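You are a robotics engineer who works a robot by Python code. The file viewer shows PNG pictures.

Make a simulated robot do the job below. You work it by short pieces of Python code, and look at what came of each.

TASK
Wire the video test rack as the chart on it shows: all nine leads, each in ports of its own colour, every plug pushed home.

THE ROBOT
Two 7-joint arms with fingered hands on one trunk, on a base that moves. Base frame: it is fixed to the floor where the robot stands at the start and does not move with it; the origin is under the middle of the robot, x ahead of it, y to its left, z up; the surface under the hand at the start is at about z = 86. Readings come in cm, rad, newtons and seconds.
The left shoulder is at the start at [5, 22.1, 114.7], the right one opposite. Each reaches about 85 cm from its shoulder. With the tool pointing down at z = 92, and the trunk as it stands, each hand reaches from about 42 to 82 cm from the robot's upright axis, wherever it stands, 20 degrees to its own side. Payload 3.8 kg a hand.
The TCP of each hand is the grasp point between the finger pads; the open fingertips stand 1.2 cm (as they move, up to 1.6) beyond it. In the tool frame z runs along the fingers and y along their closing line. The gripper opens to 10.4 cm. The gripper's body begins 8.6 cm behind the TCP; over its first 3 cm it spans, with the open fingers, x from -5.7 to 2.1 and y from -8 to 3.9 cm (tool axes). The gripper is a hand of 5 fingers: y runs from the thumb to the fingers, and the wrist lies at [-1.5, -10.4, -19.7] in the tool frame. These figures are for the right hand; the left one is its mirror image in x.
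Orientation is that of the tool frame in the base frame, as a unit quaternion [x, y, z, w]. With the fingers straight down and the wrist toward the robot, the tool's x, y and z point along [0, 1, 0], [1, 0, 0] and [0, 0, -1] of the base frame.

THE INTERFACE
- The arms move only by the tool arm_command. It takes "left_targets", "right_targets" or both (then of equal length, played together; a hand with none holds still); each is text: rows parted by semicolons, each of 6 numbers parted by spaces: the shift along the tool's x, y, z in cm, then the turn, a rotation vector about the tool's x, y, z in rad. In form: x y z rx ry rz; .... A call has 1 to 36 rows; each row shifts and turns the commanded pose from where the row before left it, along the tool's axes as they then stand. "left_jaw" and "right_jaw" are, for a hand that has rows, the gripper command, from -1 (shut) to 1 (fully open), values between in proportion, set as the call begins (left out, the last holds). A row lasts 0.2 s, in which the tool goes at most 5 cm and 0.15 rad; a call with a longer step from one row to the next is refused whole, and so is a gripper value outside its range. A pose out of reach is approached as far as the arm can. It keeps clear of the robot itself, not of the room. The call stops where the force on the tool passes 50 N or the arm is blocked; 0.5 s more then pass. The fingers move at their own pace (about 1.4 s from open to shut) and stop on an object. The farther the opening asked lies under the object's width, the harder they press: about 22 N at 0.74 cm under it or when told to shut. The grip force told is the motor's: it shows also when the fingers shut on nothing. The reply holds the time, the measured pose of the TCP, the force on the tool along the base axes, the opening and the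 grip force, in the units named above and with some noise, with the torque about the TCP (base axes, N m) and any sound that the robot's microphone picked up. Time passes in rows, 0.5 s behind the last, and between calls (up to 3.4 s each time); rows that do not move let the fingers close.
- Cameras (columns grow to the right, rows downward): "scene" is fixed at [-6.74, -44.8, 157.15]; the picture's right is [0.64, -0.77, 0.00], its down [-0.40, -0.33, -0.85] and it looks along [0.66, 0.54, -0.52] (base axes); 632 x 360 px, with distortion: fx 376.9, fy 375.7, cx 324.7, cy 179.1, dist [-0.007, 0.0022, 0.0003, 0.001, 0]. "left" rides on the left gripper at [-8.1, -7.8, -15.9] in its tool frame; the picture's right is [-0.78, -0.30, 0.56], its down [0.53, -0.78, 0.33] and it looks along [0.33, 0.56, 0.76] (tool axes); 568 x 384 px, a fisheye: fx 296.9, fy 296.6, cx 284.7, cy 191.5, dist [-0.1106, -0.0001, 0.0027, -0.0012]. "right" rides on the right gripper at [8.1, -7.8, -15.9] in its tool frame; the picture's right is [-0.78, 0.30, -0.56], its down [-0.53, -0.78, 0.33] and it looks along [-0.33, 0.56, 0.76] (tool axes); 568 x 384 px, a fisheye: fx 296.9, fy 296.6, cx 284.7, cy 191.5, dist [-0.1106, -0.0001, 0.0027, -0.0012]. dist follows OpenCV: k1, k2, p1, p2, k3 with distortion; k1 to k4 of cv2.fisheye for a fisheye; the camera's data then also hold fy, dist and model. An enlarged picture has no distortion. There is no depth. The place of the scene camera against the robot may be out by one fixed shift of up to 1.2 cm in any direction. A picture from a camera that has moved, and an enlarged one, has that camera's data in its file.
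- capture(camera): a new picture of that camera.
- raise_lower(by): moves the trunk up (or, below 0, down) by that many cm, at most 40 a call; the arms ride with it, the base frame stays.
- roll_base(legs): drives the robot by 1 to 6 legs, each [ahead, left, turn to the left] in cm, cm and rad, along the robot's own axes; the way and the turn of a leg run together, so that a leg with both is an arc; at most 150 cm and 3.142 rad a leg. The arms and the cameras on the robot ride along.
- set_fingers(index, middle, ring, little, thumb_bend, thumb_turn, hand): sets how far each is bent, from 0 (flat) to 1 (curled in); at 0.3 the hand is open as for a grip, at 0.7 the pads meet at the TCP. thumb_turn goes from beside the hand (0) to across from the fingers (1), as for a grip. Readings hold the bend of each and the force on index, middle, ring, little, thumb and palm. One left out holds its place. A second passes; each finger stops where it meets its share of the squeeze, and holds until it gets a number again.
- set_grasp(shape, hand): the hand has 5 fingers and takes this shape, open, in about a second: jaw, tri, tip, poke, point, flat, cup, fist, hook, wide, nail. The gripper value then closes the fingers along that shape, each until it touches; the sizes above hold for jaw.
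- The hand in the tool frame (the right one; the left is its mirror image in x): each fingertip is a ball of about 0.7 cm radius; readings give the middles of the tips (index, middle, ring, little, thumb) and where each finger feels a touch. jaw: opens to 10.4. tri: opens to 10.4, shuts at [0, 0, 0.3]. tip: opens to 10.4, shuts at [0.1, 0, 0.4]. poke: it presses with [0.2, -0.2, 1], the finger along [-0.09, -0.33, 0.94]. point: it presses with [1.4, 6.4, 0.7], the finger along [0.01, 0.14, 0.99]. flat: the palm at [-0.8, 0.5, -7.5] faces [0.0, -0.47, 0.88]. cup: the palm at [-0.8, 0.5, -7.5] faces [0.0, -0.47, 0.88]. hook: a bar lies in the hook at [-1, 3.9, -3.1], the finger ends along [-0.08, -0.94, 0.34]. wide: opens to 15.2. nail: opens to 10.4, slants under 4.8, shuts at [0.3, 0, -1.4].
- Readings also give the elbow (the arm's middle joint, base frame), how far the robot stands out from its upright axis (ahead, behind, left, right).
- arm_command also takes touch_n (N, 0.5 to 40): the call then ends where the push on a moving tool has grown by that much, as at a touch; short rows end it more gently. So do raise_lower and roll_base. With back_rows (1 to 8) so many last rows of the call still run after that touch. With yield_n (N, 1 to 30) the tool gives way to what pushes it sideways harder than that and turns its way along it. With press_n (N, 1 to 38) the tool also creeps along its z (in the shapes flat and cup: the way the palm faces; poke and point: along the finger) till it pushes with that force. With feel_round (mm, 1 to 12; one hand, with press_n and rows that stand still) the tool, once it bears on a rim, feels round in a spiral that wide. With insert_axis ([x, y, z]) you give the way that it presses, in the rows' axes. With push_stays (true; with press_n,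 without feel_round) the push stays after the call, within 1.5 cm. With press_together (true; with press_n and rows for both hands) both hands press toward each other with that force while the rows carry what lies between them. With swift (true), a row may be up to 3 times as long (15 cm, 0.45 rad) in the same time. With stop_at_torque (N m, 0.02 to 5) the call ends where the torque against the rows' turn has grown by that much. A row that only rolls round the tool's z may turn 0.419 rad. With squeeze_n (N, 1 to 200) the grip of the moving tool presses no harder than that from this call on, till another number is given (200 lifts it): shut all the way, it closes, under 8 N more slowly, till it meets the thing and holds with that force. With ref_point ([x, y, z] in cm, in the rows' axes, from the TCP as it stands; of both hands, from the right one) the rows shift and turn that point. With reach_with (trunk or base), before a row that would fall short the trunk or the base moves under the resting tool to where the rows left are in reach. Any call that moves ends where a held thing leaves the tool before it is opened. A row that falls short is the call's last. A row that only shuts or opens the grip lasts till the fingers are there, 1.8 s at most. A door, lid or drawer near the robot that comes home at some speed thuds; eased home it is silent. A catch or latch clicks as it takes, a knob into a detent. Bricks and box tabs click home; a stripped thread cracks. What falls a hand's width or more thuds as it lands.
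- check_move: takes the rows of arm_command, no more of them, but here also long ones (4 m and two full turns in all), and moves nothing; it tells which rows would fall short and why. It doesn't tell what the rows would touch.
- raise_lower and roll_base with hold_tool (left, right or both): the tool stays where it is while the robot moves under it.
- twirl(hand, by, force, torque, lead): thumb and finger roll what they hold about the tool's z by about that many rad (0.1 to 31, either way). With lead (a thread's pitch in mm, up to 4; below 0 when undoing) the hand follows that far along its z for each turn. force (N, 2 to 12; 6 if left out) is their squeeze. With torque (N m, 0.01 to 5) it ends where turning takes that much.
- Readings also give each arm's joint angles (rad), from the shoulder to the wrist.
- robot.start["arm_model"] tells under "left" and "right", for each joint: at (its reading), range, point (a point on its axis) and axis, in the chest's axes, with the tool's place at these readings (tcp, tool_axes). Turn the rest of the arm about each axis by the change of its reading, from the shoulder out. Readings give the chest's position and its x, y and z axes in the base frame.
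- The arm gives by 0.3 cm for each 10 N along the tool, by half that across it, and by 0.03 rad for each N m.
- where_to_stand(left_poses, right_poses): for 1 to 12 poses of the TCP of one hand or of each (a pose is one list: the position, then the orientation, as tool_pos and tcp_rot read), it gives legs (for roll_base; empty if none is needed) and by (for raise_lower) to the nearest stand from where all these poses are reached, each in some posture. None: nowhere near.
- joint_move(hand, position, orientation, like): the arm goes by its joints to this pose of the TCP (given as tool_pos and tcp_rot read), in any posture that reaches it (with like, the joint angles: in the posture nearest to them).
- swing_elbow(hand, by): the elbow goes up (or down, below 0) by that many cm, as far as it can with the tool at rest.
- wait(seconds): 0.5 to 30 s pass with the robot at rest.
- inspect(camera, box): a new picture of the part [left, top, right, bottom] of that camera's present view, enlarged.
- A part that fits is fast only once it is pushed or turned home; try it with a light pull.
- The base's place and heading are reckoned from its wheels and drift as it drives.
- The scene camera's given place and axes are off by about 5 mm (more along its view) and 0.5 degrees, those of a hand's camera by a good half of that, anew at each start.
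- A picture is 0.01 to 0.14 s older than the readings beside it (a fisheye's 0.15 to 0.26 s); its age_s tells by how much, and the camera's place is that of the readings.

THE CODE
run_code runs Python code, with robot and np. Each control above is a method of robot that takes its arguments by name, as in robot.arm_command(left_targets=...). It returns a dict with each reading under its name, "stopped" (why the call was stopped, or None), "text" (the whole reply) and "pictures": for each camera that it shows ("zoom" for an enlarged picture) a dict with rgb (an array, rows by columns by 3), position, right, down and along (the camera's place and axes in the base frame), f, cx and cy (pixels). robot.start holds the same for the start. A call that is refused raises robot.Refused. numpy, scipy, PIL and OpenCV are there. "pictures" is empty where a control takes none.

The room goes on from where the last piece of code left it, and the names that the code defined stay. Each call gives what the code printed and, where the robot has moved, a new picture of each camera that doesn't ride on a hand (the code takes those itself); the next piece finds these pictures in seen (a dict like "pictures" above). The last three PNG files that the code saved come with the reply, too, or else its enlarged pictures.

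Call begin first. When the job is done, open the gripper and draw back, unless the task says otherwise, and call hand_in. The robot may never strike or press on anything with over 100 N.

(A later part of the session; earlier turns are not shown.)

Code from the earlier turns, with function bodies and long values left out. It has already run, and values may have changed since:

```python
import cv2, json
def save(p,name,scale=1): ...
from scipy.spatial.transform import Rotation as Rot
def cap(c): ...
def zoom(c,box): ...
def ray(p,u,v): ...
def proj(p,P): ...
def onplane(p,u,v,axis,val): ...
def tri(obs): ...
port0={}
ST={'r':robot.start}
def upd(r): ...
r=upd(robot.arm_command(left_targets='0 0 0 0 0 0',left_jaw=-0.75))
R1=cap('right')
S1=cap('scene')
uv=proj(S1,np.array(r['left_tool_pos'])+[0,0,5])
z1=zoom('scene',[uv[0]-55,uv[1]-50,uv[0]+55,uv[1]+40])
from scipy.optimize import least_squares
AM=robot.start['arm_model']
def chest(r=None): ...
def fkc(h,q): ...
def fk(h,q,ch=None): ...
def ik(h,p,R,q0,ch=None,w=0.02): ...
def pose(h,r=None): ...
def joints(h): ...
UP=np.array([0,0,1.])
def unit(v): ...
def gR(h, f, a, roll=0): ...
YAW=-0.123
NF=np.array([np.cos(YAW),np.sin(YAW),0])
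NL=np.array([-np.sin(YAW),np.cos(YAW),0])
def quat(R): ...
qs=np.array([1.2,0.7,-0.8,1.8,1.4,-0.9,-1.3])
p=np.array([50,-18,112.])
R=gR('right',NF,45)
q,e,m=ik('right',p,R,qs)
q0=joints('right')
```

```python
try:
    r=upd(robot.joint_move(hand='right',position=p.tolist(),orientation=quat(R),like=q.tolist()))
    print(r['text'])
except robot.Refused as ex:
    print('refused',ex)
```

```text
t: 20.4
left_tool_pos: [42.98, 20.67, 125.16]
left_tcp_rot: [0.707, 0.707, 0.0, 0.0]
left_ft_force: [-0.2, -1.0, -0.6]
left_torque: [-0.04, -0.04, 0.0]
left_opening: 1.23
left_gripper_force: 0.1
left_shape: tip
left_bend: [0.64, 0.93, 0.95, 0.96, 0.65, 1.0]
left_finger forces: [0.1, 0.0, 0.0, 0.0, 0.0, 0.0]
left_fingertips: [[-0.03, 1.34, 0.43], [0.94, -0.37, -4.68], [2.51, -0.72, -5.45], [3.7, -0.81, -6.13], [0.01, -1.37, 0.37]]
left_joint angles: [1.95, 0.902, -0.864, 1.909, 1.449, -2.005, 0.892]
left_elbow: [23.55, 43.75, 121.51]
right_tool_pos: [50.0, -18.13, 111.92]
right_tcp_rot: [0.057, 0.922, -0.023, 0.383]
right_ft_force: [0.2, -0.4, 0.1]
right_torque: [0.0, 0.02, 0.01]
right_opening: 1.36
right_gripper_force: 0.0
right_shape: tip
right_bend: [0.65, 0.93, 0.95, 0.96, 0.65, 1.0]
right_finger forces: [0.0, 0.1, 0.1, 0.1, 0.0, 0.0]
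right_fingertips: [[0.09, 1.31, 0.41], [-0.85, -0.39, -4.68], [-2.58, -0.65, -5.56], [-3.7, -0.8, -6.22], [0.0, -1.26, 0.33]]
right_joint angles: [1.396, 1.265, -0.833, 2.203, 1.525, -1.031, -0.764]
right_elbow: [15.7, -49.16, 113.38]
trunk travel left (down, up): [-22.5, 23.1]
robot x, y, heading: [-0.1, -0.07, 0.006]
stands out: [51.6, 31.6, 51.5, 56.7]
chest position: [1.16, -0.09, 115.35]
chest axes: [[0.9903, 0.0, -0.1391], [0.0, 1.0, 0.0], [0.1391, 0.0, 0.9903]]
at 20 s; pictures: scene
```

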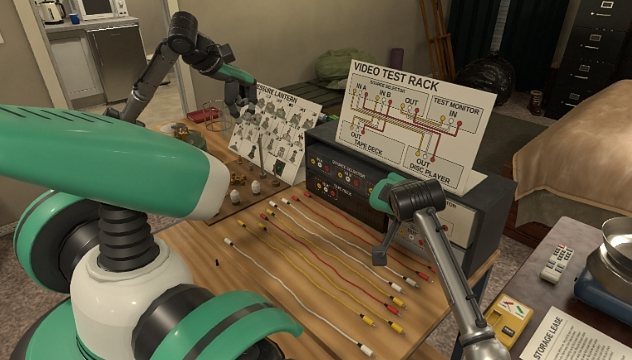

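```python
CMD={'right':(p.copy(),R.copy()),'left':(np.array([42.98,20.64,125.17]),Rot.from_quat([0.70711,0.70711,0,0]).as_matrix())}
def interp(p0,R0,p1,R1,n):
    rv=Rot.from_matrix(R0.T@R1).as_rotvec()
    return [(p0+(p1-p0)*s,R0@Rot.from_rotvec(rv*s).as_matrix()) for s in np.arange(1,n+1)/n]
def nsteps(p0,R0,p1,R1,st,sr):
    return max(1,int(np.ceil(max(np.linalg.norm(p1-p0)/st,np.linalg.norm(Rot.from_matrix(R0.T@R1).as_rotvec())/sr)-1e-6)))
def rows(p0,R0,seq):
    out=[]
    for p1,R1 in seq:
        d=R0.T@(p1-p0); rv=Rot.from_matrix(R0.T@R1).as_rotvec()
        out.append(' '.join('%.5f'%v for v in np.r_[d,rv])); p0,R0=p1,R1
    return '; '.join(out)
def play(seqs,**kw):
    n=len(next(iter(seqs.values())))
    for i in range(0,n,36):
        args=dict(kw)
        for h,s in seqs.items(): args[h+'_targets']=rows(*CMD[h],s[i:i+36])
        r=upd(robot.arm_command(**args))
        for h,s in seqs.items():
            CMD[h]=s[i:i+36][-1]
        if r['stopped'] or kw.get('press_n') or kw.get('yield_n'):
            for h in seqs: CMD[h]=pose(h)
        else:
            for h in seqs:
                pm,Rm=pose(h); e=np.linalg.norm(pm-CMD[h][0]); er=np.linalg.norm(Rot.from_matrix(Rm.T@CMD[h][1]).as_rotvec())
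                if e>0.5 or er>0.04: print('pose error',h,pm-CMD[h][0],round(er,3))
        if r['stopped']: break
    return r
def go(left=None,right=None,st=2.5,sr=0.1,hold=0,**kw):
    tg={h:t for h,t in (('left',left),('right',right)) if t is not None}
    tg={h:(np.array(t[0],float) if t[0] is not None else CMD[h][0], t[1] if t[1] is not None else CMD[h][1]) for h,t in tg.items()}
    n=max(nsteps(*CMD[h],*t,st,sr) for h,t in tg.items())
    seqs={h:interp(*CMD[h],*t,n)+[t]*hold for h,t in tg.items()}
    return play(seqs,**kw)
def chk(h,*wps):
    s=rows(*CMD[h],[(np.array(p,float),R) for p,R in wps])
    return robot.check_move(**{h+'_targets':s})['text']
def show(h):
    r=ST['r']; print(h,'pos',r[h+'_tool_pos'],'err',pose(h)[0]-CMD[h][0],'F',r.get(h+'_mean force',r[h+'_ft_force']),'open',r[h+'_opening'],'grip',r[h+'_gripper_force'],'ff',r[h+'_finger forces'],'q',r[h+'_joint angles'])
print(chk('left',([52,22,110],gR('left',NF,45))))
```

```text
every row is in reach
left fingertips at the last pose, as now bent (base frame): [[52.0, 20.8, 109.7], [49.4, 22.8, 114.0], [50.0, 23.0, 115.7], [50.4, 23.1, 117.0], [52.4, 23.4, 109.8]]
at 20 s; pictures: scene
```

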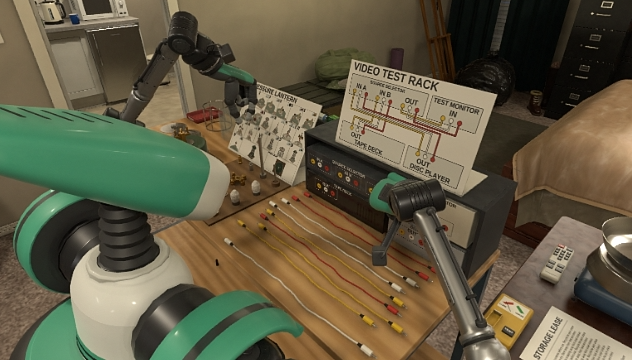

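```python
r=go(left=([52,20,110],gR('left',NF,45)),hold=1)
show('left'); show('right')
L1=cap('left'); R1=cap('right'); save(L1,'a.png',2); save(R1,'b.png',2)
```

```text
left pos [51.85, 20.23, 110.1] err [-0.15  0.23  0.1 ] F [0.1, 0.3, 0.1] open 1.23 grip 0.1 ff [0.0, 0.0, 0.0, 0.0, 0.0, 0.1] q [1.269, 1.278, -0.778, 2.018, 1.854, -1.009, -1.293]
right pos [49.99, -18.13, 111.93] err [-0.01 -0.13 -0.07] F [0.1, -0.4, 1.1] open 1.36 grip 0.0 ff [0.0, 0.0, 0.0, 0.1, 0.0, 0.0] q [1.391, 1.267, -0.836, 2.203, 1.52, -1.026, -0.766]
at 25 s; pictures: scene, a.png, b.png
```

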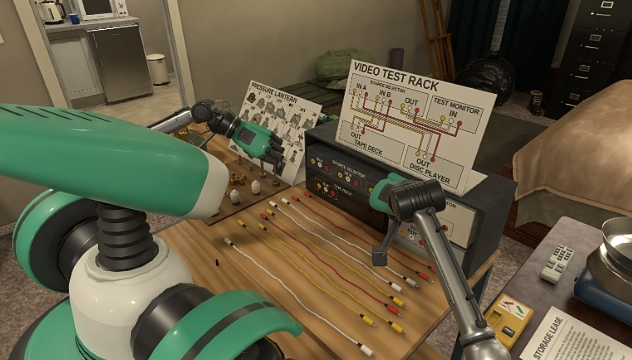

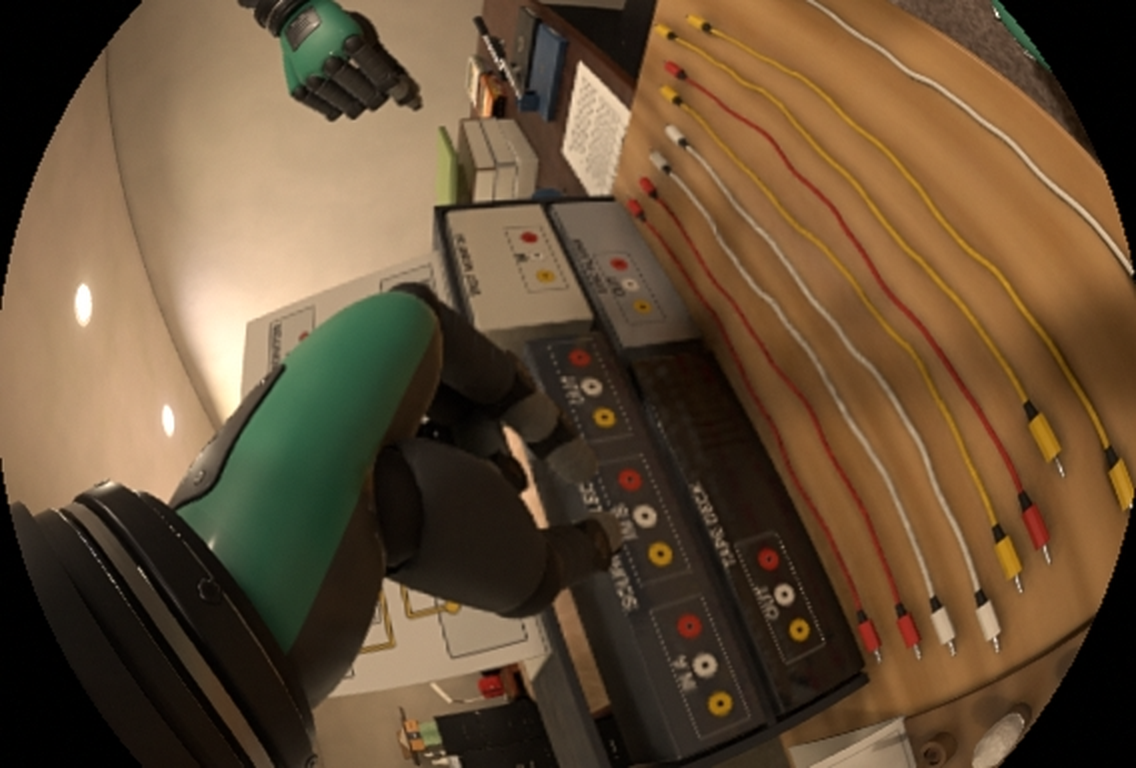

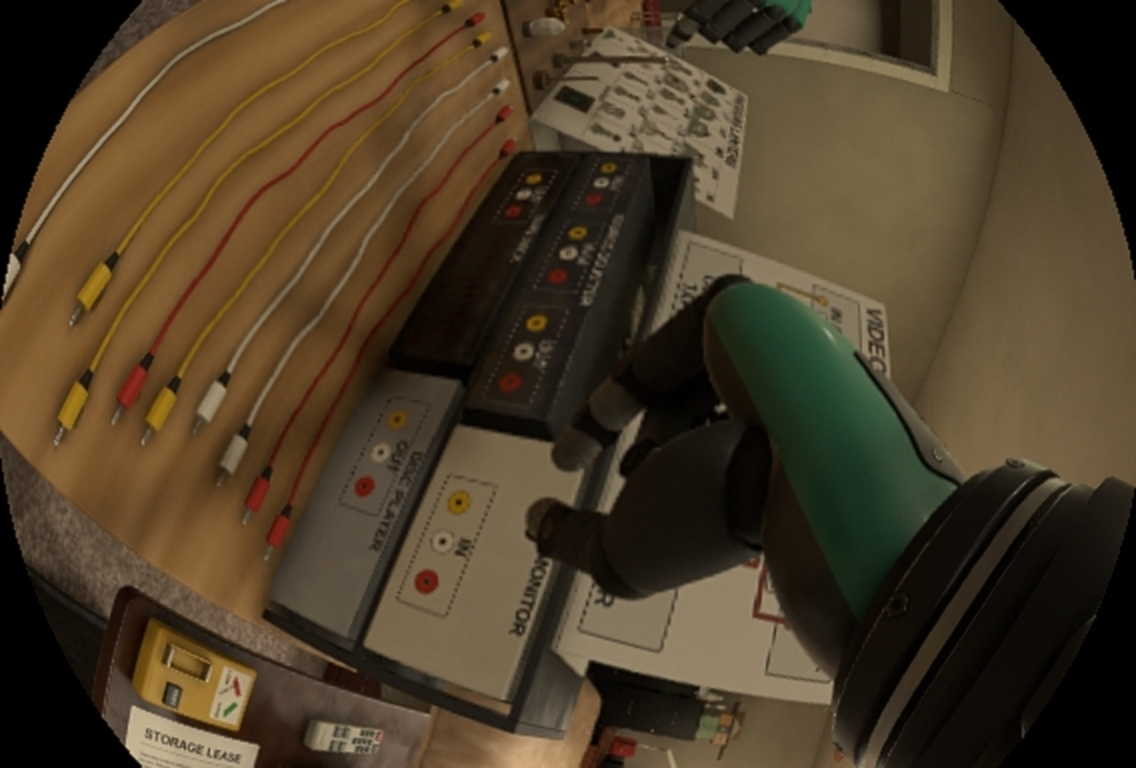

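```python
CAMT={'right':(np.array([8.1,-7.8,-15.9])),'left':np.array([-8.1,-7.8,-15.9])}
def zoomat(c,P,half=32,base=None):
    base=base or cap(c)
    u,v=proj(base,P); H,W=base['rgb'].shape[:2]
    hx=half*(632/357 if c=='scene' else 1)
    u=np.clip(u,hx,W-hx); v=np.clip(v,half,H-half)
    return zoom(c,[round(u-hx),round(v-half),round(u+hx),round(v+half)])
za=zoom('left',[480,190,560,300]); save(za,'a.png',2)
zb=zoom('left',[320,260,420,370]); save(zb,'b.png',2)
zc=zoom('right',[95,205,165,285]); save(zc,'c.png',2)
for z in (za,zb,zc): print({k:v for k,v in z.items() if k!='rgb'})
```

```text
{'position': array([ 35.97,  30.08, 115.49]), 'right': array([-0.12,  0.31, -0.94]), 'down': array([0.7 , 0.7 , 0.14]), 'along': array([ 0.7 , -0.65, -0.3 ]), 'f': 263.7, 'cx': 2.4, 'cy': 2.4, 'age_s': 0.159}
{'position': array([ 35.97,  30.08, 115.49]), 'right': array([-0.12,  0.31, -0.94]), 'down': array([0.7 , 0.7 , 0.14]), 'along': array([ 0.7 , -0.65, -0.3 ]), 'f': 936.6, 'cx': -72.9, 'cy': -223.3, 'age_s': 0.159}
{'position': array([ 32.4 , -23.67, 117.55]), 'right': array([0.19, 0.27, 0.94]), 'down': array([ 0.51, -0.85,  0.14]), 'along': array([ 0.84,  0.46, -0.3 ]), 'f': 1359.6, 'cx': 1160.6, 'cy': -35.9, 'age_s': 0.237}
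at 25 s; pictures: a.png, b.png, c.png
```

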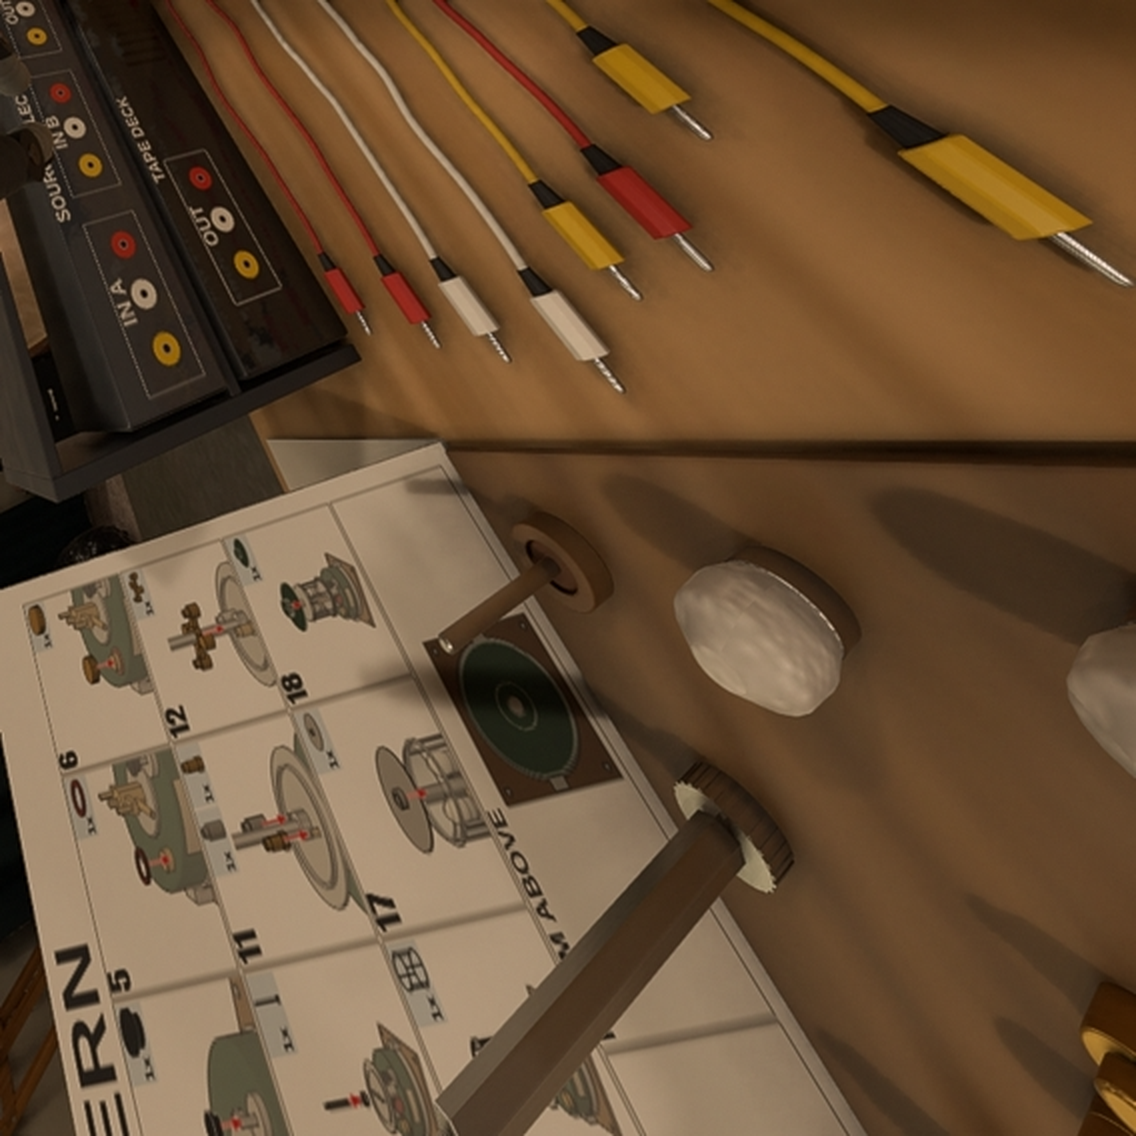

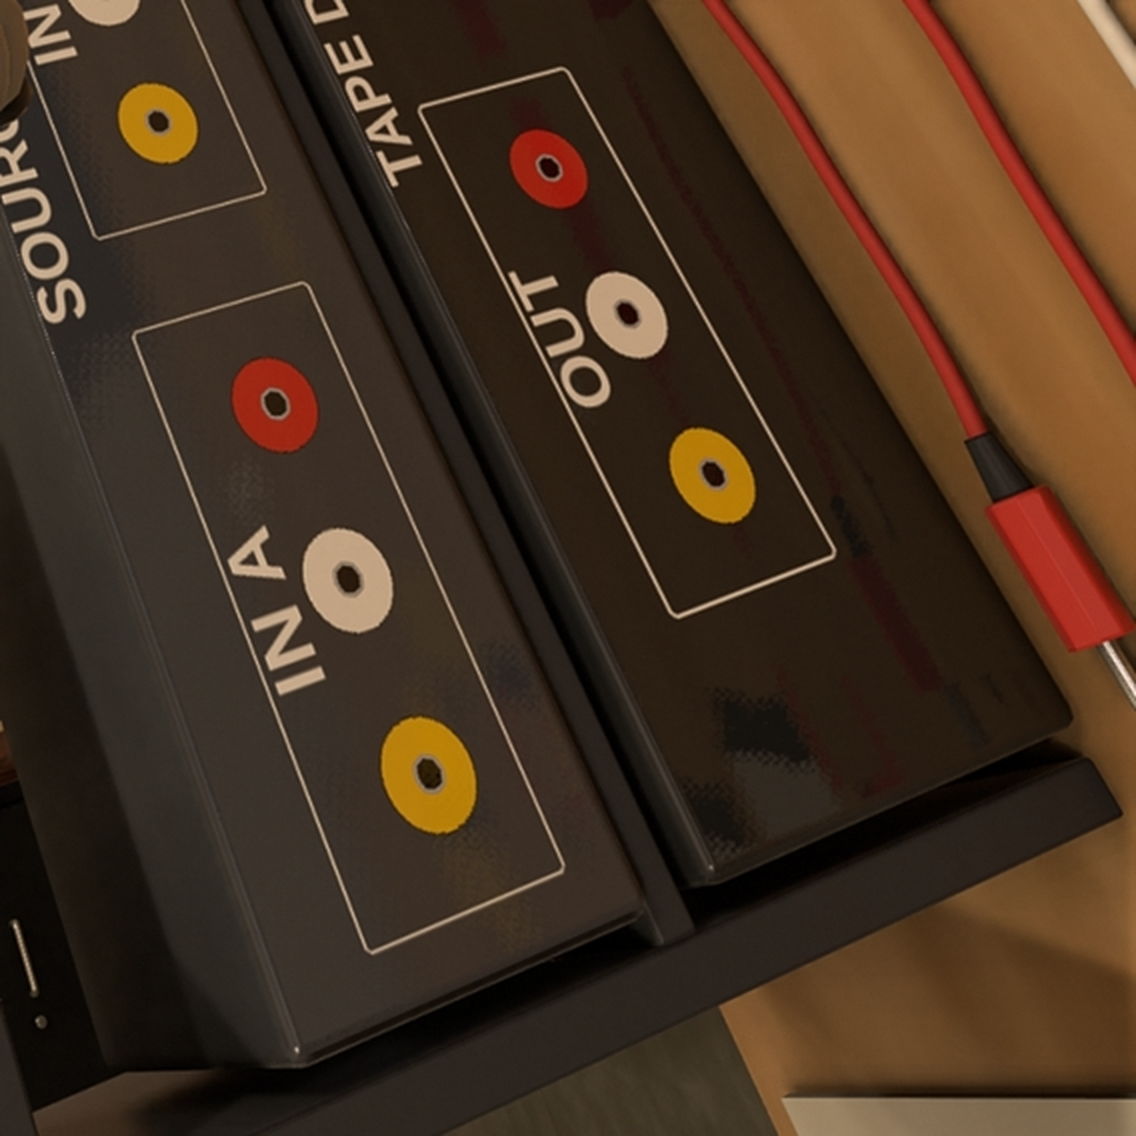

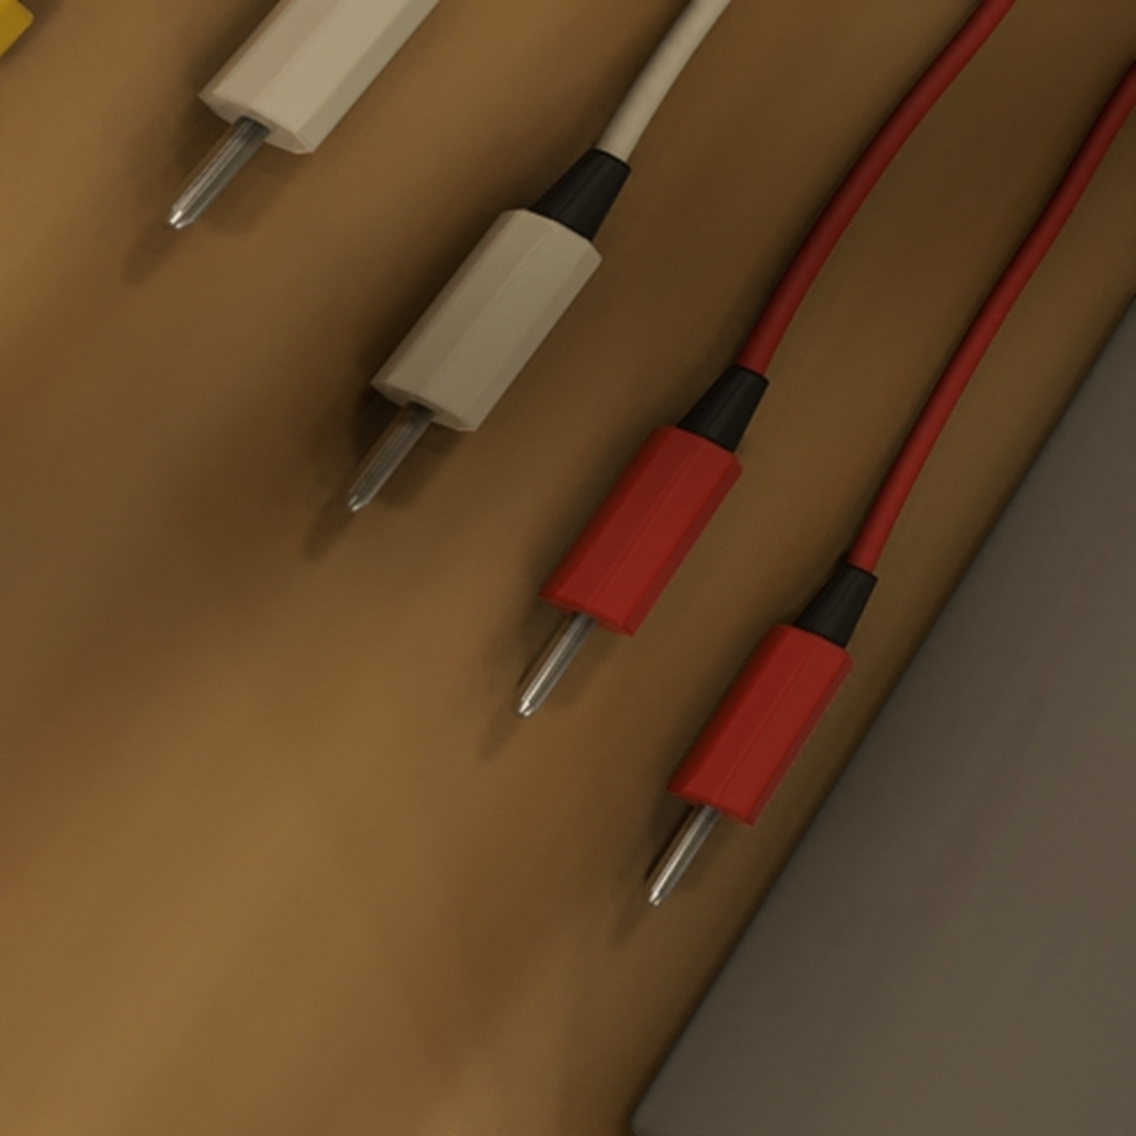

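```python
from scipy import ndimage as ndi
def rect(p,P,e1,e2,hw,hh,res=40):
    # picture on the plane through P, e1 to the right, e2 up
    xs=(np.arange(int(2*hw*res))+0.5)/res-hw; ys=hh-(np.arange(int(2*hh*res))+0.5)/res
    X,Y=np.meshgrid(xs,ys); W=np.array(P)+X[...,None]*e1+Y[...,None]*e2
    uv=proj(p,W.reshape(-1,3)).reshape(X.shape+(2,)).astype(np.float32)
    im=cv2.remap(np.asarray(p['rgb']).astype(np.uint8),uv[...,0],uv[...,1],cv2.INTER_CUBIC,borderValue=(0,0,255))
    return im,W
def colscore(im,c):
    f=im.astype(float); r,g,b=f[...,0],f[...,1],f[...,2]
    if c=='R': return r-1.6*np.maximum(g,b)
    if c=='Y': return np.minimum(r,g*1.3)-1.6*b
    return np.minimum(np.minimum(r,g),b*1.3)
def findport(p,P,c,hw=1.7):
    im,W=rect(p,P,-NL,UP,hw,hw,40)
    s=ndi.gaussian_filter(colscore(im,c),1.0)
    lo,hi=np.percentile(s,35),np.percentile(s,92)
    m=ndi.binary_opening(s>(lo+hi)/2,iterations=4)
    lab,n=ndi.label(m)
    if n==0: return None
    k=1+np.argmax(ndi.sum(m,lab,range(1,n+1))); m=ndi.binary_fill_holes(lab==k)
    cs,_=cv2.findContours(m.astype(np.uint8),cv2.RETR_EXTERNAL,cv2.CHAIN_APPROX_NONE); cn=max(cs,key=len)[:,0].astype(float)
    if len(cn)<50: return None
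    f=least_squares(lambda x:np.hypot(cn[:,0]-x[0],cn[:,1]-x[1])-x[2],[*cn.mean(0),35],loss='cauchy',f_scale=1.0)
    cx,cy,rad=f.x; q=np.mean(np.abs(f.fun)<2)
    X=np.array(P)+((cx+.5)/40-hw)*(-NL)+(hw-(cy+.5)/40)*UP
    return X,rad/40,q,im
GR=['A','B','O','T','D','M']
OBS=[]
def meta(p): return {k:(np.array(v) if k in('position','right','down','along') else v) for k,v in p.items() if k!='rgb'}
def survey(c,ports,tag,fix=lambda p,c:p):
    base=cap(c); n=0
    for g in GR:
        P=ports[g+'W']; o=np.array(base['position']); d=unit(P-o)
        if d@base['along']<np.cos(np.radians(42)): continue
        uv=proj(base,[P+NL*5.5,P-NL*5.5,P+UP*2,P-UP*2]); lo=uv.min(0); hi=uv.max(0)
        if lo.min()<0 or hi[0]>568 or hi[1]>384: continue
        z=zoom(c,[lo[0],lo[1],hi[0]+1,hi[1]+1])
        for k in 'YWR':
            f=findport(fix(z,c),ports[g+k],k)
            if f and f[2]>0.9 and 0.78<f[1]<1.0:
                OBS.append((c,tag,g+k,meta(z),proj(fix(z,c),f[0]))); n+=1
                ST['last']=(g+k,f[0]-ports[g+k],f[1],f[2])
    print(c,tag,n,ST.get('last'))
survey('left',port0,1); survey('right',port0,1)
for o in OBS: print(o[0],o[2],onplane(o[3],*o[4],0,port0[o[2]][0])-port0[o[2]])
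```

```text
left 1 16 ('MR', array([-0.04, -0.3 ,  0.47]), np.float64(0.8612264628108314), np.float64(1.0))
right 1 6 ('MR', array([0.11, 0.87, 0.76]), np.float64(0.8593111146151697), np.float64(0.9846938775510204))
left AR [ 0.   -0.62  0.75]
left BY [ 0.   -0.54  0.59]
left BW [ 0.   -0.49  0.59]
left BR [ 0.   -0.56  0.72]
left OY [ 0.   -0.45  0.48]
left OW [ 0.   -0.4   0.43]
left OR [ 0.   -0.44  0.51]
left TY [ 0.   -0.82  0.81]
left TW [ 0.   -0.68  0.75]
left TR [ 0.   -0.67  0.65]
left DY [ 0.   -0.45  0.42]
left DW [ 0.   -0.42  0.38]
left DR [ 0.   -0.42  0.54]
left MY [ 0.   -0.37  0.47]
left MW [ 0.   -0.38  0.39]
left MR [ 0.   -0.36  0.45]
right OW [0.   0.81 0.9 ]
right DY [0.   0.79 0.98]
right DW [0.   0.81 0.93]
right MY [0.   0.88 0.87]
right MW [0.   0.84 0.77]
right MR [0.   0.86 0.82]
at 25 s; pictures: 049_zoom.png, 050_zoom.png, 051_zoom.png
```

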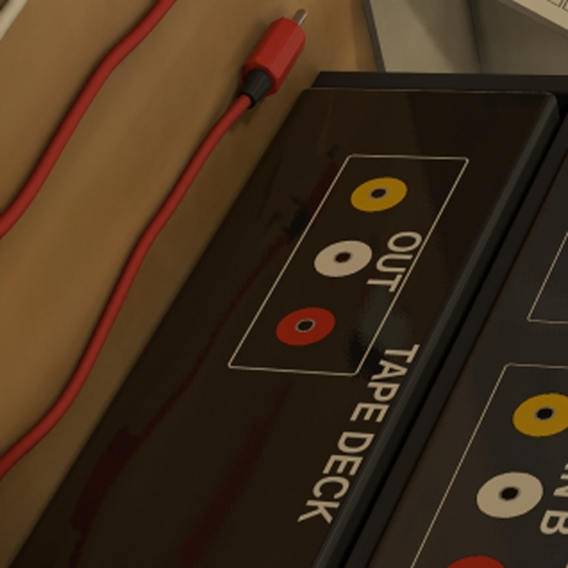

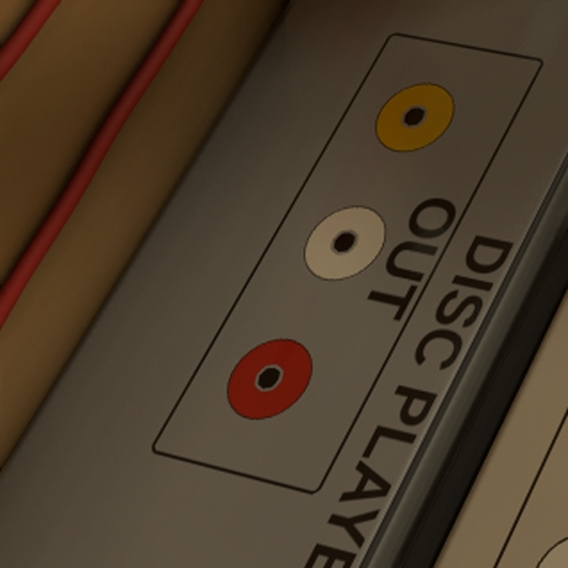

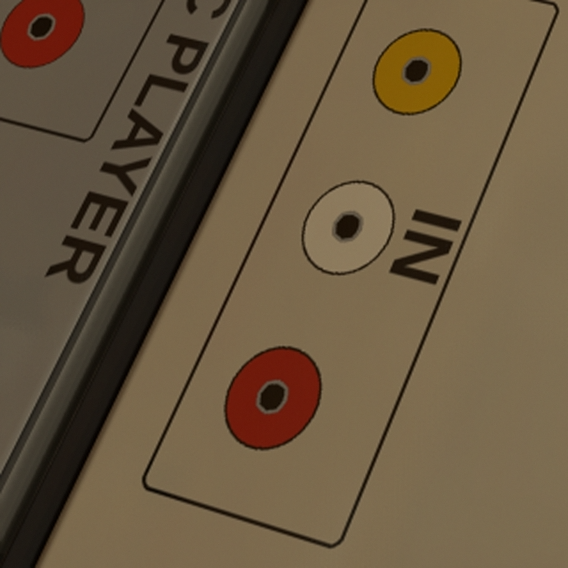

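```python
_fp=findport
def findport2(p,P,c):
    f=_fp(p,P,c,2.0)
    if f is None: return None
    if np.linalg.norm(f[0]-P)>2: return None
    return _fp(p,f[0],c,1.5)
findport=findport2
OBS.clear()
survey('left',port0,1); survey('right',port0,1)
def yawv(a): return np.array([np.cos(YAW+a),np.sin(YAW+a),0])
poses=[(([58,20,102],gR('left',yawv(0),40)),([55,-14,102],gR('right',yawv(0),40))),
       (([58,14,102],gR('left',yawv(0.5),45)),([55,-10,102],gR('right',yawv(-0.5),45))),
       (([56,20,106],gR('left',yawv(1.0),30)),([54,-16,106],gR('right',yawv(-1.0),30))),
       (([56,24,110],gR('left',yawv(0.7),45,-30)),([54,-18,110],gR('right',yawv(-0.7),45,-30))),
       (([58,22,104],gR('left',yawv(0.0),50,-35)),([56,-8,104],gR('right',yawv(0.0),50,-35)))]
for i,(l,r_) in enumerate(poses):
    r=go(left=l,right=r_,hold=2)
    if r['stopped']: break
    show('left'); show('right')
    survey('left',port0,2+i); survey('right',port0,2+i)
save(cap('left'),'a.png',2); save(cap('right'),'b.png',2)
```

```text
left 1 18 ('MR', array([-0.04, -0.3 ,  0.47]), np.float64(0.8612365222609195), np.float64(1.0))
right 1 18 ('MR', array([0.11, 0.88, 0.76]), np.float64(0.8637945381503123), np.float64(1.0))
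left pos [57.94, 19.95, 102.0] err [-0.06 -0.05  0.  ] F [0.22, 0.2, -0.42] open 1.23 grip 0.0 ff [0.0, 0.0, 0.0, 0.0, 0.1, 0.0] q [1.272, 1.091, -0.93, 1.763, 1.794, -1.012, -1.412]
right pos [54.88, -13.96, 102.02] err [-0.12  0.04  0.02] F [0.41, 0.21, -0.27] open 1.36 grip 0.1 ff [0.0, 0.0, 0.0, 0.0, 0.0, 0.0] q [1.302, 1.065, -1.005, 2.053, 1.311, -0.937, -0.733]
left 2 9 ('MR', array([-0.06, -0.49,  0.61]), np.float64(0.8647744001212049), np.float64(1.0))
right 2 12 ('MR', array([0.1 , 0.82, 0.68]), np.float64(0.8702215907131803), np.float64(1.0))
left pos [58.0, 14.03, 102.23] err [0.   0.03 0.23] F [0.55, -0.14, 0.31] open 1.23 grip 0.1 ff [0.1, 0.0, 0.0, 0.0, 0.0, 0.1] q [1.321, 0.962, -1.054, 2.054, 0.908, -1.026, -0.367]
right pos [55.0, -10.03, 101.96] err [ 0.   -0.03 -0.04] F [-0.03, 0.08, -0.2] open 1.36 grip 0.1 ff [0.0, 0.0, 0.1, 0.0, 0.0, 0.1] q [1.351, 0.761, -1.121, 2.131, 0.6, -1.382, 0.023]
left 3 15 ('MR', array([-0.02, -0.19,  0.41]), np.float64(0.8670637220274976), np.float64(1.0))
right 3 13 ('MR', array([0.05, 0.38, 0.85]), np.float64(0.86595435892361), np.float64(1.0))
left pos [55.97, 20.19, 106.14] err [-0.03  0.19  0.14] F [-0.2, 0.5, -0.14] open 1.23 grip 0.1 ff [0.0, 0.0, 0.0, 0.1, 0.1, 0.1] q [1.443, 0.948, -0.983, 2.004, 0.97, -1.426, 0.056]
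right pos [53.98, -16.05, 106.06] err [-0.02 -0.05  0.06] F [-0.24, -0.3, -0.15] open 1.36 grip 0.0 ff [0.0, 0.1, 0.1, 0.0, 0.0, 0.1] q [1.424, 0.726, -0.981, 2.023, 0.74, -1.737, 0.344]
left 4 9 ('TR', array([-0.  , -0.  ,  0.46]), np.float64(0.8981094613385057), np.float64(1.0))
right 4 8 ('MW', array([0.  , 0.04, 0.83]), np.float64(0.8020290047886883), np.float64(1.0))
left pos [56.06, 24.18, 110.1] err [0.06 0.18 0.1 ] F [-0.01, 0.6, -0.04] open 1.23 grip 0.1 ff [0.1, 0.0, 0.0, 0.0, 0.0, 0.0] q [1.655, 0.85, -1.094, 1.864, 1.047, -1.695, -0.593]
right pos [53.88, -17.8, 109.96] err [-0.12  0.2  -0.04] F [-0.21, -0.01, -0.34] open 1.36 grip 0.1 ff [0.1, 0.0, 0.1, 0.1, 0.0, 0.1] q [1.766, 0.637, -1.237, 1.81, 1.009, -1.869, -0.225]
left 5 9 ('TR', array([-0.04, -0.33,  0.66]), np.float64(0.8905800966349284), np.float64(1.0))
right 5 9 ('MR', array([0.06, 0.49, 0.46]), np.float64(0.8581690668311903), np.float64(1.0))
left pos [58.02, 22.09, 103.98] err [ 0.02  0.09 -0.02] F [-0.59, -0.27, -0.06] open 1.23 grip 0.1 ff [0.1, 0.0, 0.0, 0.0, 0.0, 0.1] q [1.461, 1.063, -1.084, 1.96, 1.265, -1.225, -1.351]
right pos [56.1, -7.94, 103.94] err [ 0.1   0.06 -0.06] F [-0.05, 0.82, 0.14] open 1.36 grip 0.0 ff [0.0, 0.0, 0.1, 0.1, 0.0, 0.1] q [1.656, 0.623, -1.319, 1.92, 0.986, -1.456, -0.724]
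left 6 11 ('MR', array([-0.08, -0.66,  0.56]), np.float64(0.8678582956109148), np.float64(1.0))
right 6 10 ('MR', array([0.12, 1.  , 0.42]), np.float64(0.8612052587172169), np.float64(1.0))
at 34 s; pictures: scene, a.png, b.png
```

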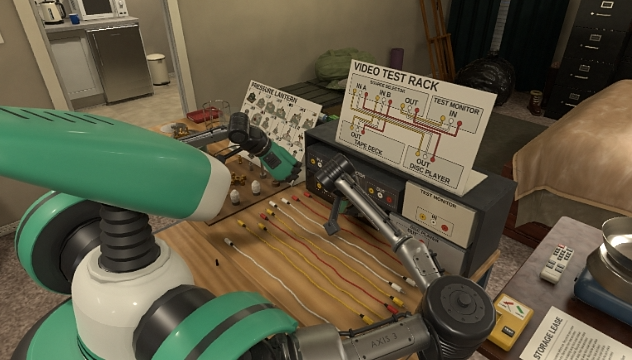

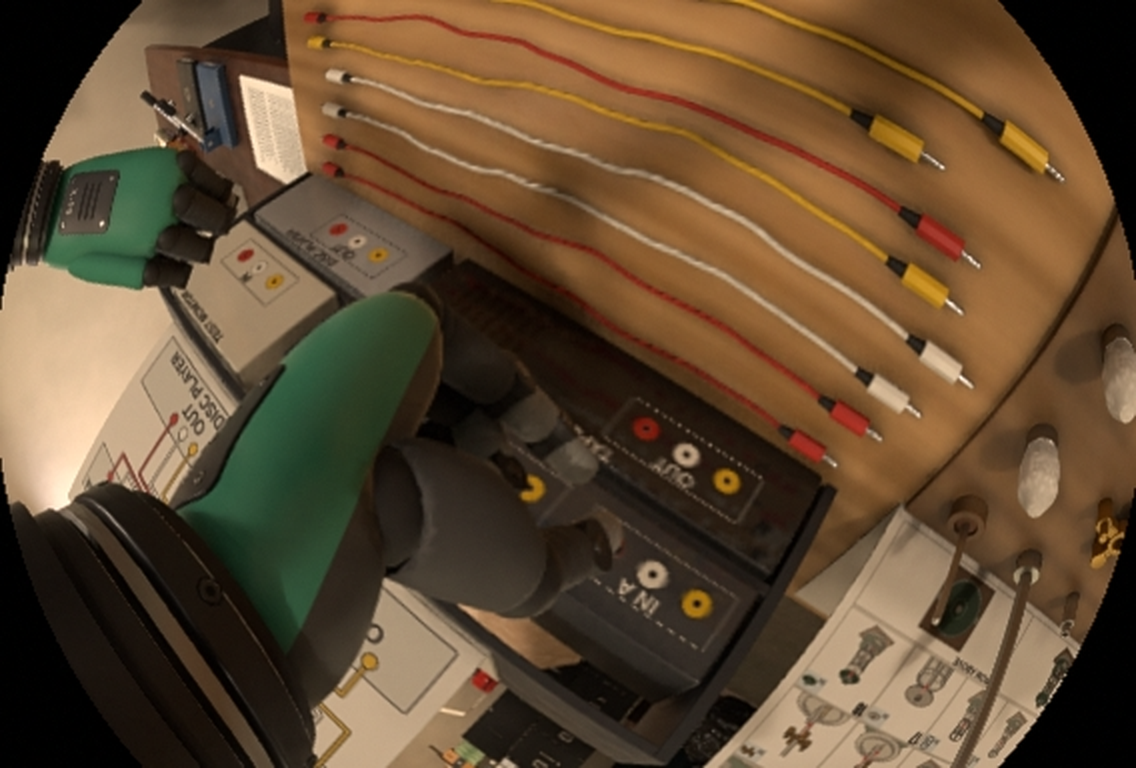

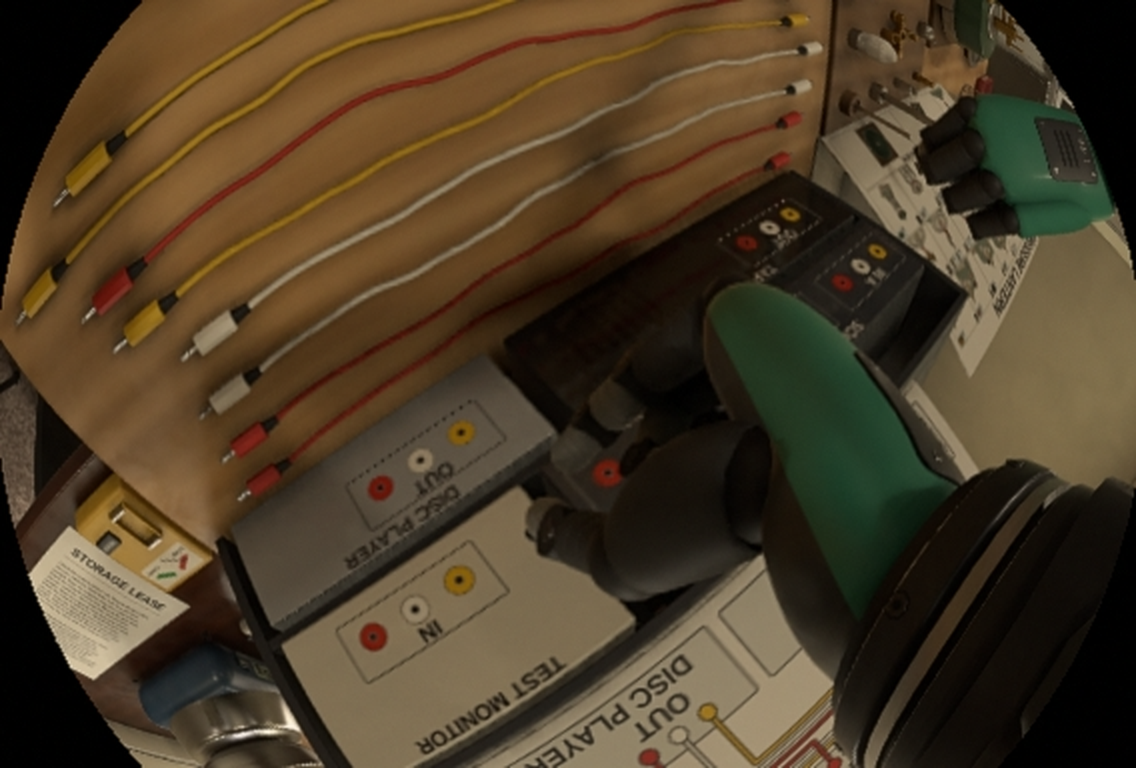

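```python
CAL={'left':np.zeros(6),'right':np.zeros(6),'scene':np.zeros(6)}
def fixp(p,x):
    M=np.stack([p['right'],p['down'],p['along']],1).astype(float)
    U,_,Vt=np.linalg.svd(M); M=U@Vt
    q=dict(p); q['position']=np.array(p['position'])+M@x[:3]; M2=M@Rot.from_rotvec(x[3:6]).as_matrix()
    q['right'],q['down'],q['along']=M2.T
    return q
keys=list(port0)
def resid(x):
    cal={'left':x[:6],'right':x[6:12]}; P=dict(zip(keys,x[12:].reshape(-1,3))); out=[]
    for c,tag,k,m,uv in OBS:
        q=fixp(m,cal[c]); out.append((proj(q,P[k])-uv)/m['f']*((P[k]-q['position'])@q['along']))
    return np.concatenate(out)
x0=np.r_[np.zeros(12),np.concatenate([port0[k] for k in keys])]
s=least_squares(resid,x0,loss='soft_l1',f_scale=0.03)
print('left',np.round(s.x[:6],4).tolist()); print('right',np.round(s.x[6:12],4).tolist())
res=s.fun.reshape(-1,2); print('rms',np.sqrt((res**2).mean()))
for c in ('left','right'):
    for t in range(1,7):
        idx=[i for i,o in enumerate(OBS) if o[0]==c and o[1]==t]; print(c,t,np.round(res[idx].mean(0),3).tolist(),np.round(res[idx].std(0),3).tolist())
PB=dict(zip(keys,s.x[12:].reshape(-1,3)))
A=np.array([PB[k] for k in keys]); k1=np.polyfit(A[:,1],A[:,0],1); print(k1,-np.arctan(k1[0]))
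for k in keys: print(k,PB[k],round(PB[k][0]-np.polyval(k1,PB[k][1]),3))
cov=np.linalg.inv(s.jac.T@s.jac)*(res**2).mean(); print(np.round(np.sqrt(np.diag(cov))[:15],4).tolist())
```

```text
left [-0.199, -0.218, 0.1156, 0.0011, 0.0072, 0.0043]
right [-0.4604, 0.1805, -0.5445, 0.0012, -0.005, 0.0083]
rms 0.06636439605165655
left 1 [-0.009, 0.007] [0.02, 0.02]
left 2 [0.103, -0.003] [0.025, 0.04]
left 3 [0.02, -0.058] [0.025, 0.016]
left 4 [-0.013, 0.043] [0.011, 0.028]
left 5 [0.016, 0.029] [0.032, 0.037]
left 6 [-0.045, -0.0] [0.014, 0.013]
right 1 [0.0, -0.007] [0.009, 0.033]
right 2 [0.044, 0.062] [0.035, 0.054]
right 3 [0.009, -0.125] [0.028, 0.078]
right 4 [-0.198, -0.0] [0.015, 0.017]
right 5 [0.027, 0.029] [0.025, 0.043]
right 6 [-0.027, 0.075] [0.026, 0.1]
[ 0.1  70.35] -0.10410521553228397
AY [73.18 26.67 99.01] 0.044
AW [72.86 23.5  98.99] 0.049
AR [72.38 20.31 99.01] -0.092
BY [71.86 14.38 98.95] 0.007
BW [71.53 11.21 98.93] 0.006
BR [71.2   8.04 98.9 ] 0.005
OY [70.58  2.19 98.87] 0.001
OW [70.25 -0.98 98.85] 0.003
OR [69.93 -4.17 98.82] 0.012
TY [72.84 23.91 90.84] -0.013
TW [72.51 20.74 90.81] -0.008
TR [72.18 17.56 90.78] -0.006
DY [69.36 -9.38 90.57] -0.009
DW [ 69.03 -12.57  90.55] -0.013
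DR [ 68.7  -15.76  90.53] -0.01
MY [ 68.8  -14.92  98.76] 0.005
MW [ 68.47 -18.11  98.73] 0.009
MR [ 68.14 -21.31  98.7 ] 0.01
[0.0895, 0.108, 0.0544, 0.0024, 0.0018, 0.0012, 0.0837, 0.115, 0.0625, 0.0022, 0.0017, 0.0015, 0.1534, 0.0781, 0.0971]
at 34 s; pictures: none, as the robot has not moved
```

```python
CAL['left']=s.x[:6].copy(); CAL['right']=s.x[6:12].copy()
for c,g in (('right','D'),('left','T')):
  for i in range(5):
    base=cap(c); P=PB[g+'W']
    uv=proj(base,[P+NL*5.5,P-NL*5.5,P+UP*2,P-UP*2]); lo=uv.min(0); hi=uv.max(0)
    if i==0: box=[lo[0],lo[1],hi[0]+1,hi[1]+1]
    z=zoom(c,box); q=fixp(z,CAL[c]); f=findport(q,P,'W')
    print(c,np.round(z['position'],3).tolist(),np.round(z['along'],4).tolist(),np.round(proj(q,f[0]),2).tolist(),np.round(f[0]-P,3).tolist(),z['age_s'])
    if i==2: r=upd(robot.wait(seconds=1)); print(r[c+'_tool_pos'],r[c+'_tcp_rot'],r['chest position'],r['chest axes'])
for h in ('left','right'):
    pp,RR,_=fk(h,joints(h)); print(pp-pose(h)[0],Rot.from_matrix(RR@pose(h)[1].T).as_rotvec()*1000)
```

```text
right [38.46, -9.8, 111.78] [0.8311, 0.2244, -0.5087] [348.28, 264.48] [0.002, 0.013, 0.023] 0.246
right [38.46, -9.8, 111.78] [0.8311, 0.2244, -0.5087] [348.25, 264.49] [0.002, 0.012, 0.023] 0.246
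right [38.46, -9.8, 111.78] [0.8311, 0.2244, -0.5087] [348.26, 264.49] [0.002, 0.013, 0.023] 0.246
[56.1, -7.97, 103.96] [-0.073, 0.871, -0.296, 0.385] [1.17, 0.05, 115.17] [[0.9899, 0.0, -0.1415], [0.0, 1.0, -0.0001], [0.1415, 0.0001, 0.9899]]
right [38.47, -9.82, 111.79] [0.8314, 0.2242, -0.5083] [340.83, 271.61] [-0.022, -0.18, 0.079] 0.245
right [38.47, -9.82, 111.79] [0.8314, 0.2242, -0.5083] [340.79, 271.66] [-0.022, -0.181, 0.079] 0.245
left [41.25, 28.29, 111.85] [0.7533, -0.4139, -0.5111] [278.64, 294.31] [0.021, 0.167, -0.032] 0.167
left [41.25, 28.29, 111.85] [0.7533, -0.4139, -0.5111] [278.67, 294.3] [0.021, 0.168, -0.032] 0.167
left [41.25, 28.29, 111.85] [0.7533, -0.4139, -0.5111] [278.67, 294.29] [0.021, 0.167, -0.033] 0.167
[58.01, 22.03, 104.09] [0.855, -0.178, 0.419, -0.247] [1.17, 0.05, 115.17] [[0.9899, 0.0, -0.1415], [0.0, 1.0, 0.0], [0.1415, 0.0, 0.9899]]
left [41.25, 28.29, 111.84] [0.7532, -0.4139, -0.5112] [278.56, 294.43] [0.021, 0.168, -0.043] 0.166
left [41.25, 28.29, 111.84] [0.7532, -0.4139, -0.5112] [278.53, 294.43] [0.021, 0.168, -0.043] 0.166
[-0. -0.  0.] [ 0.73 -0.3   1.16]
[ 0.02  0.1  -0.01] [-1.66 -2.19  3.38]
at 36 s; pictures: scene, 148_zoom.png, 151_zoom.png, 153_zoom.png
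```

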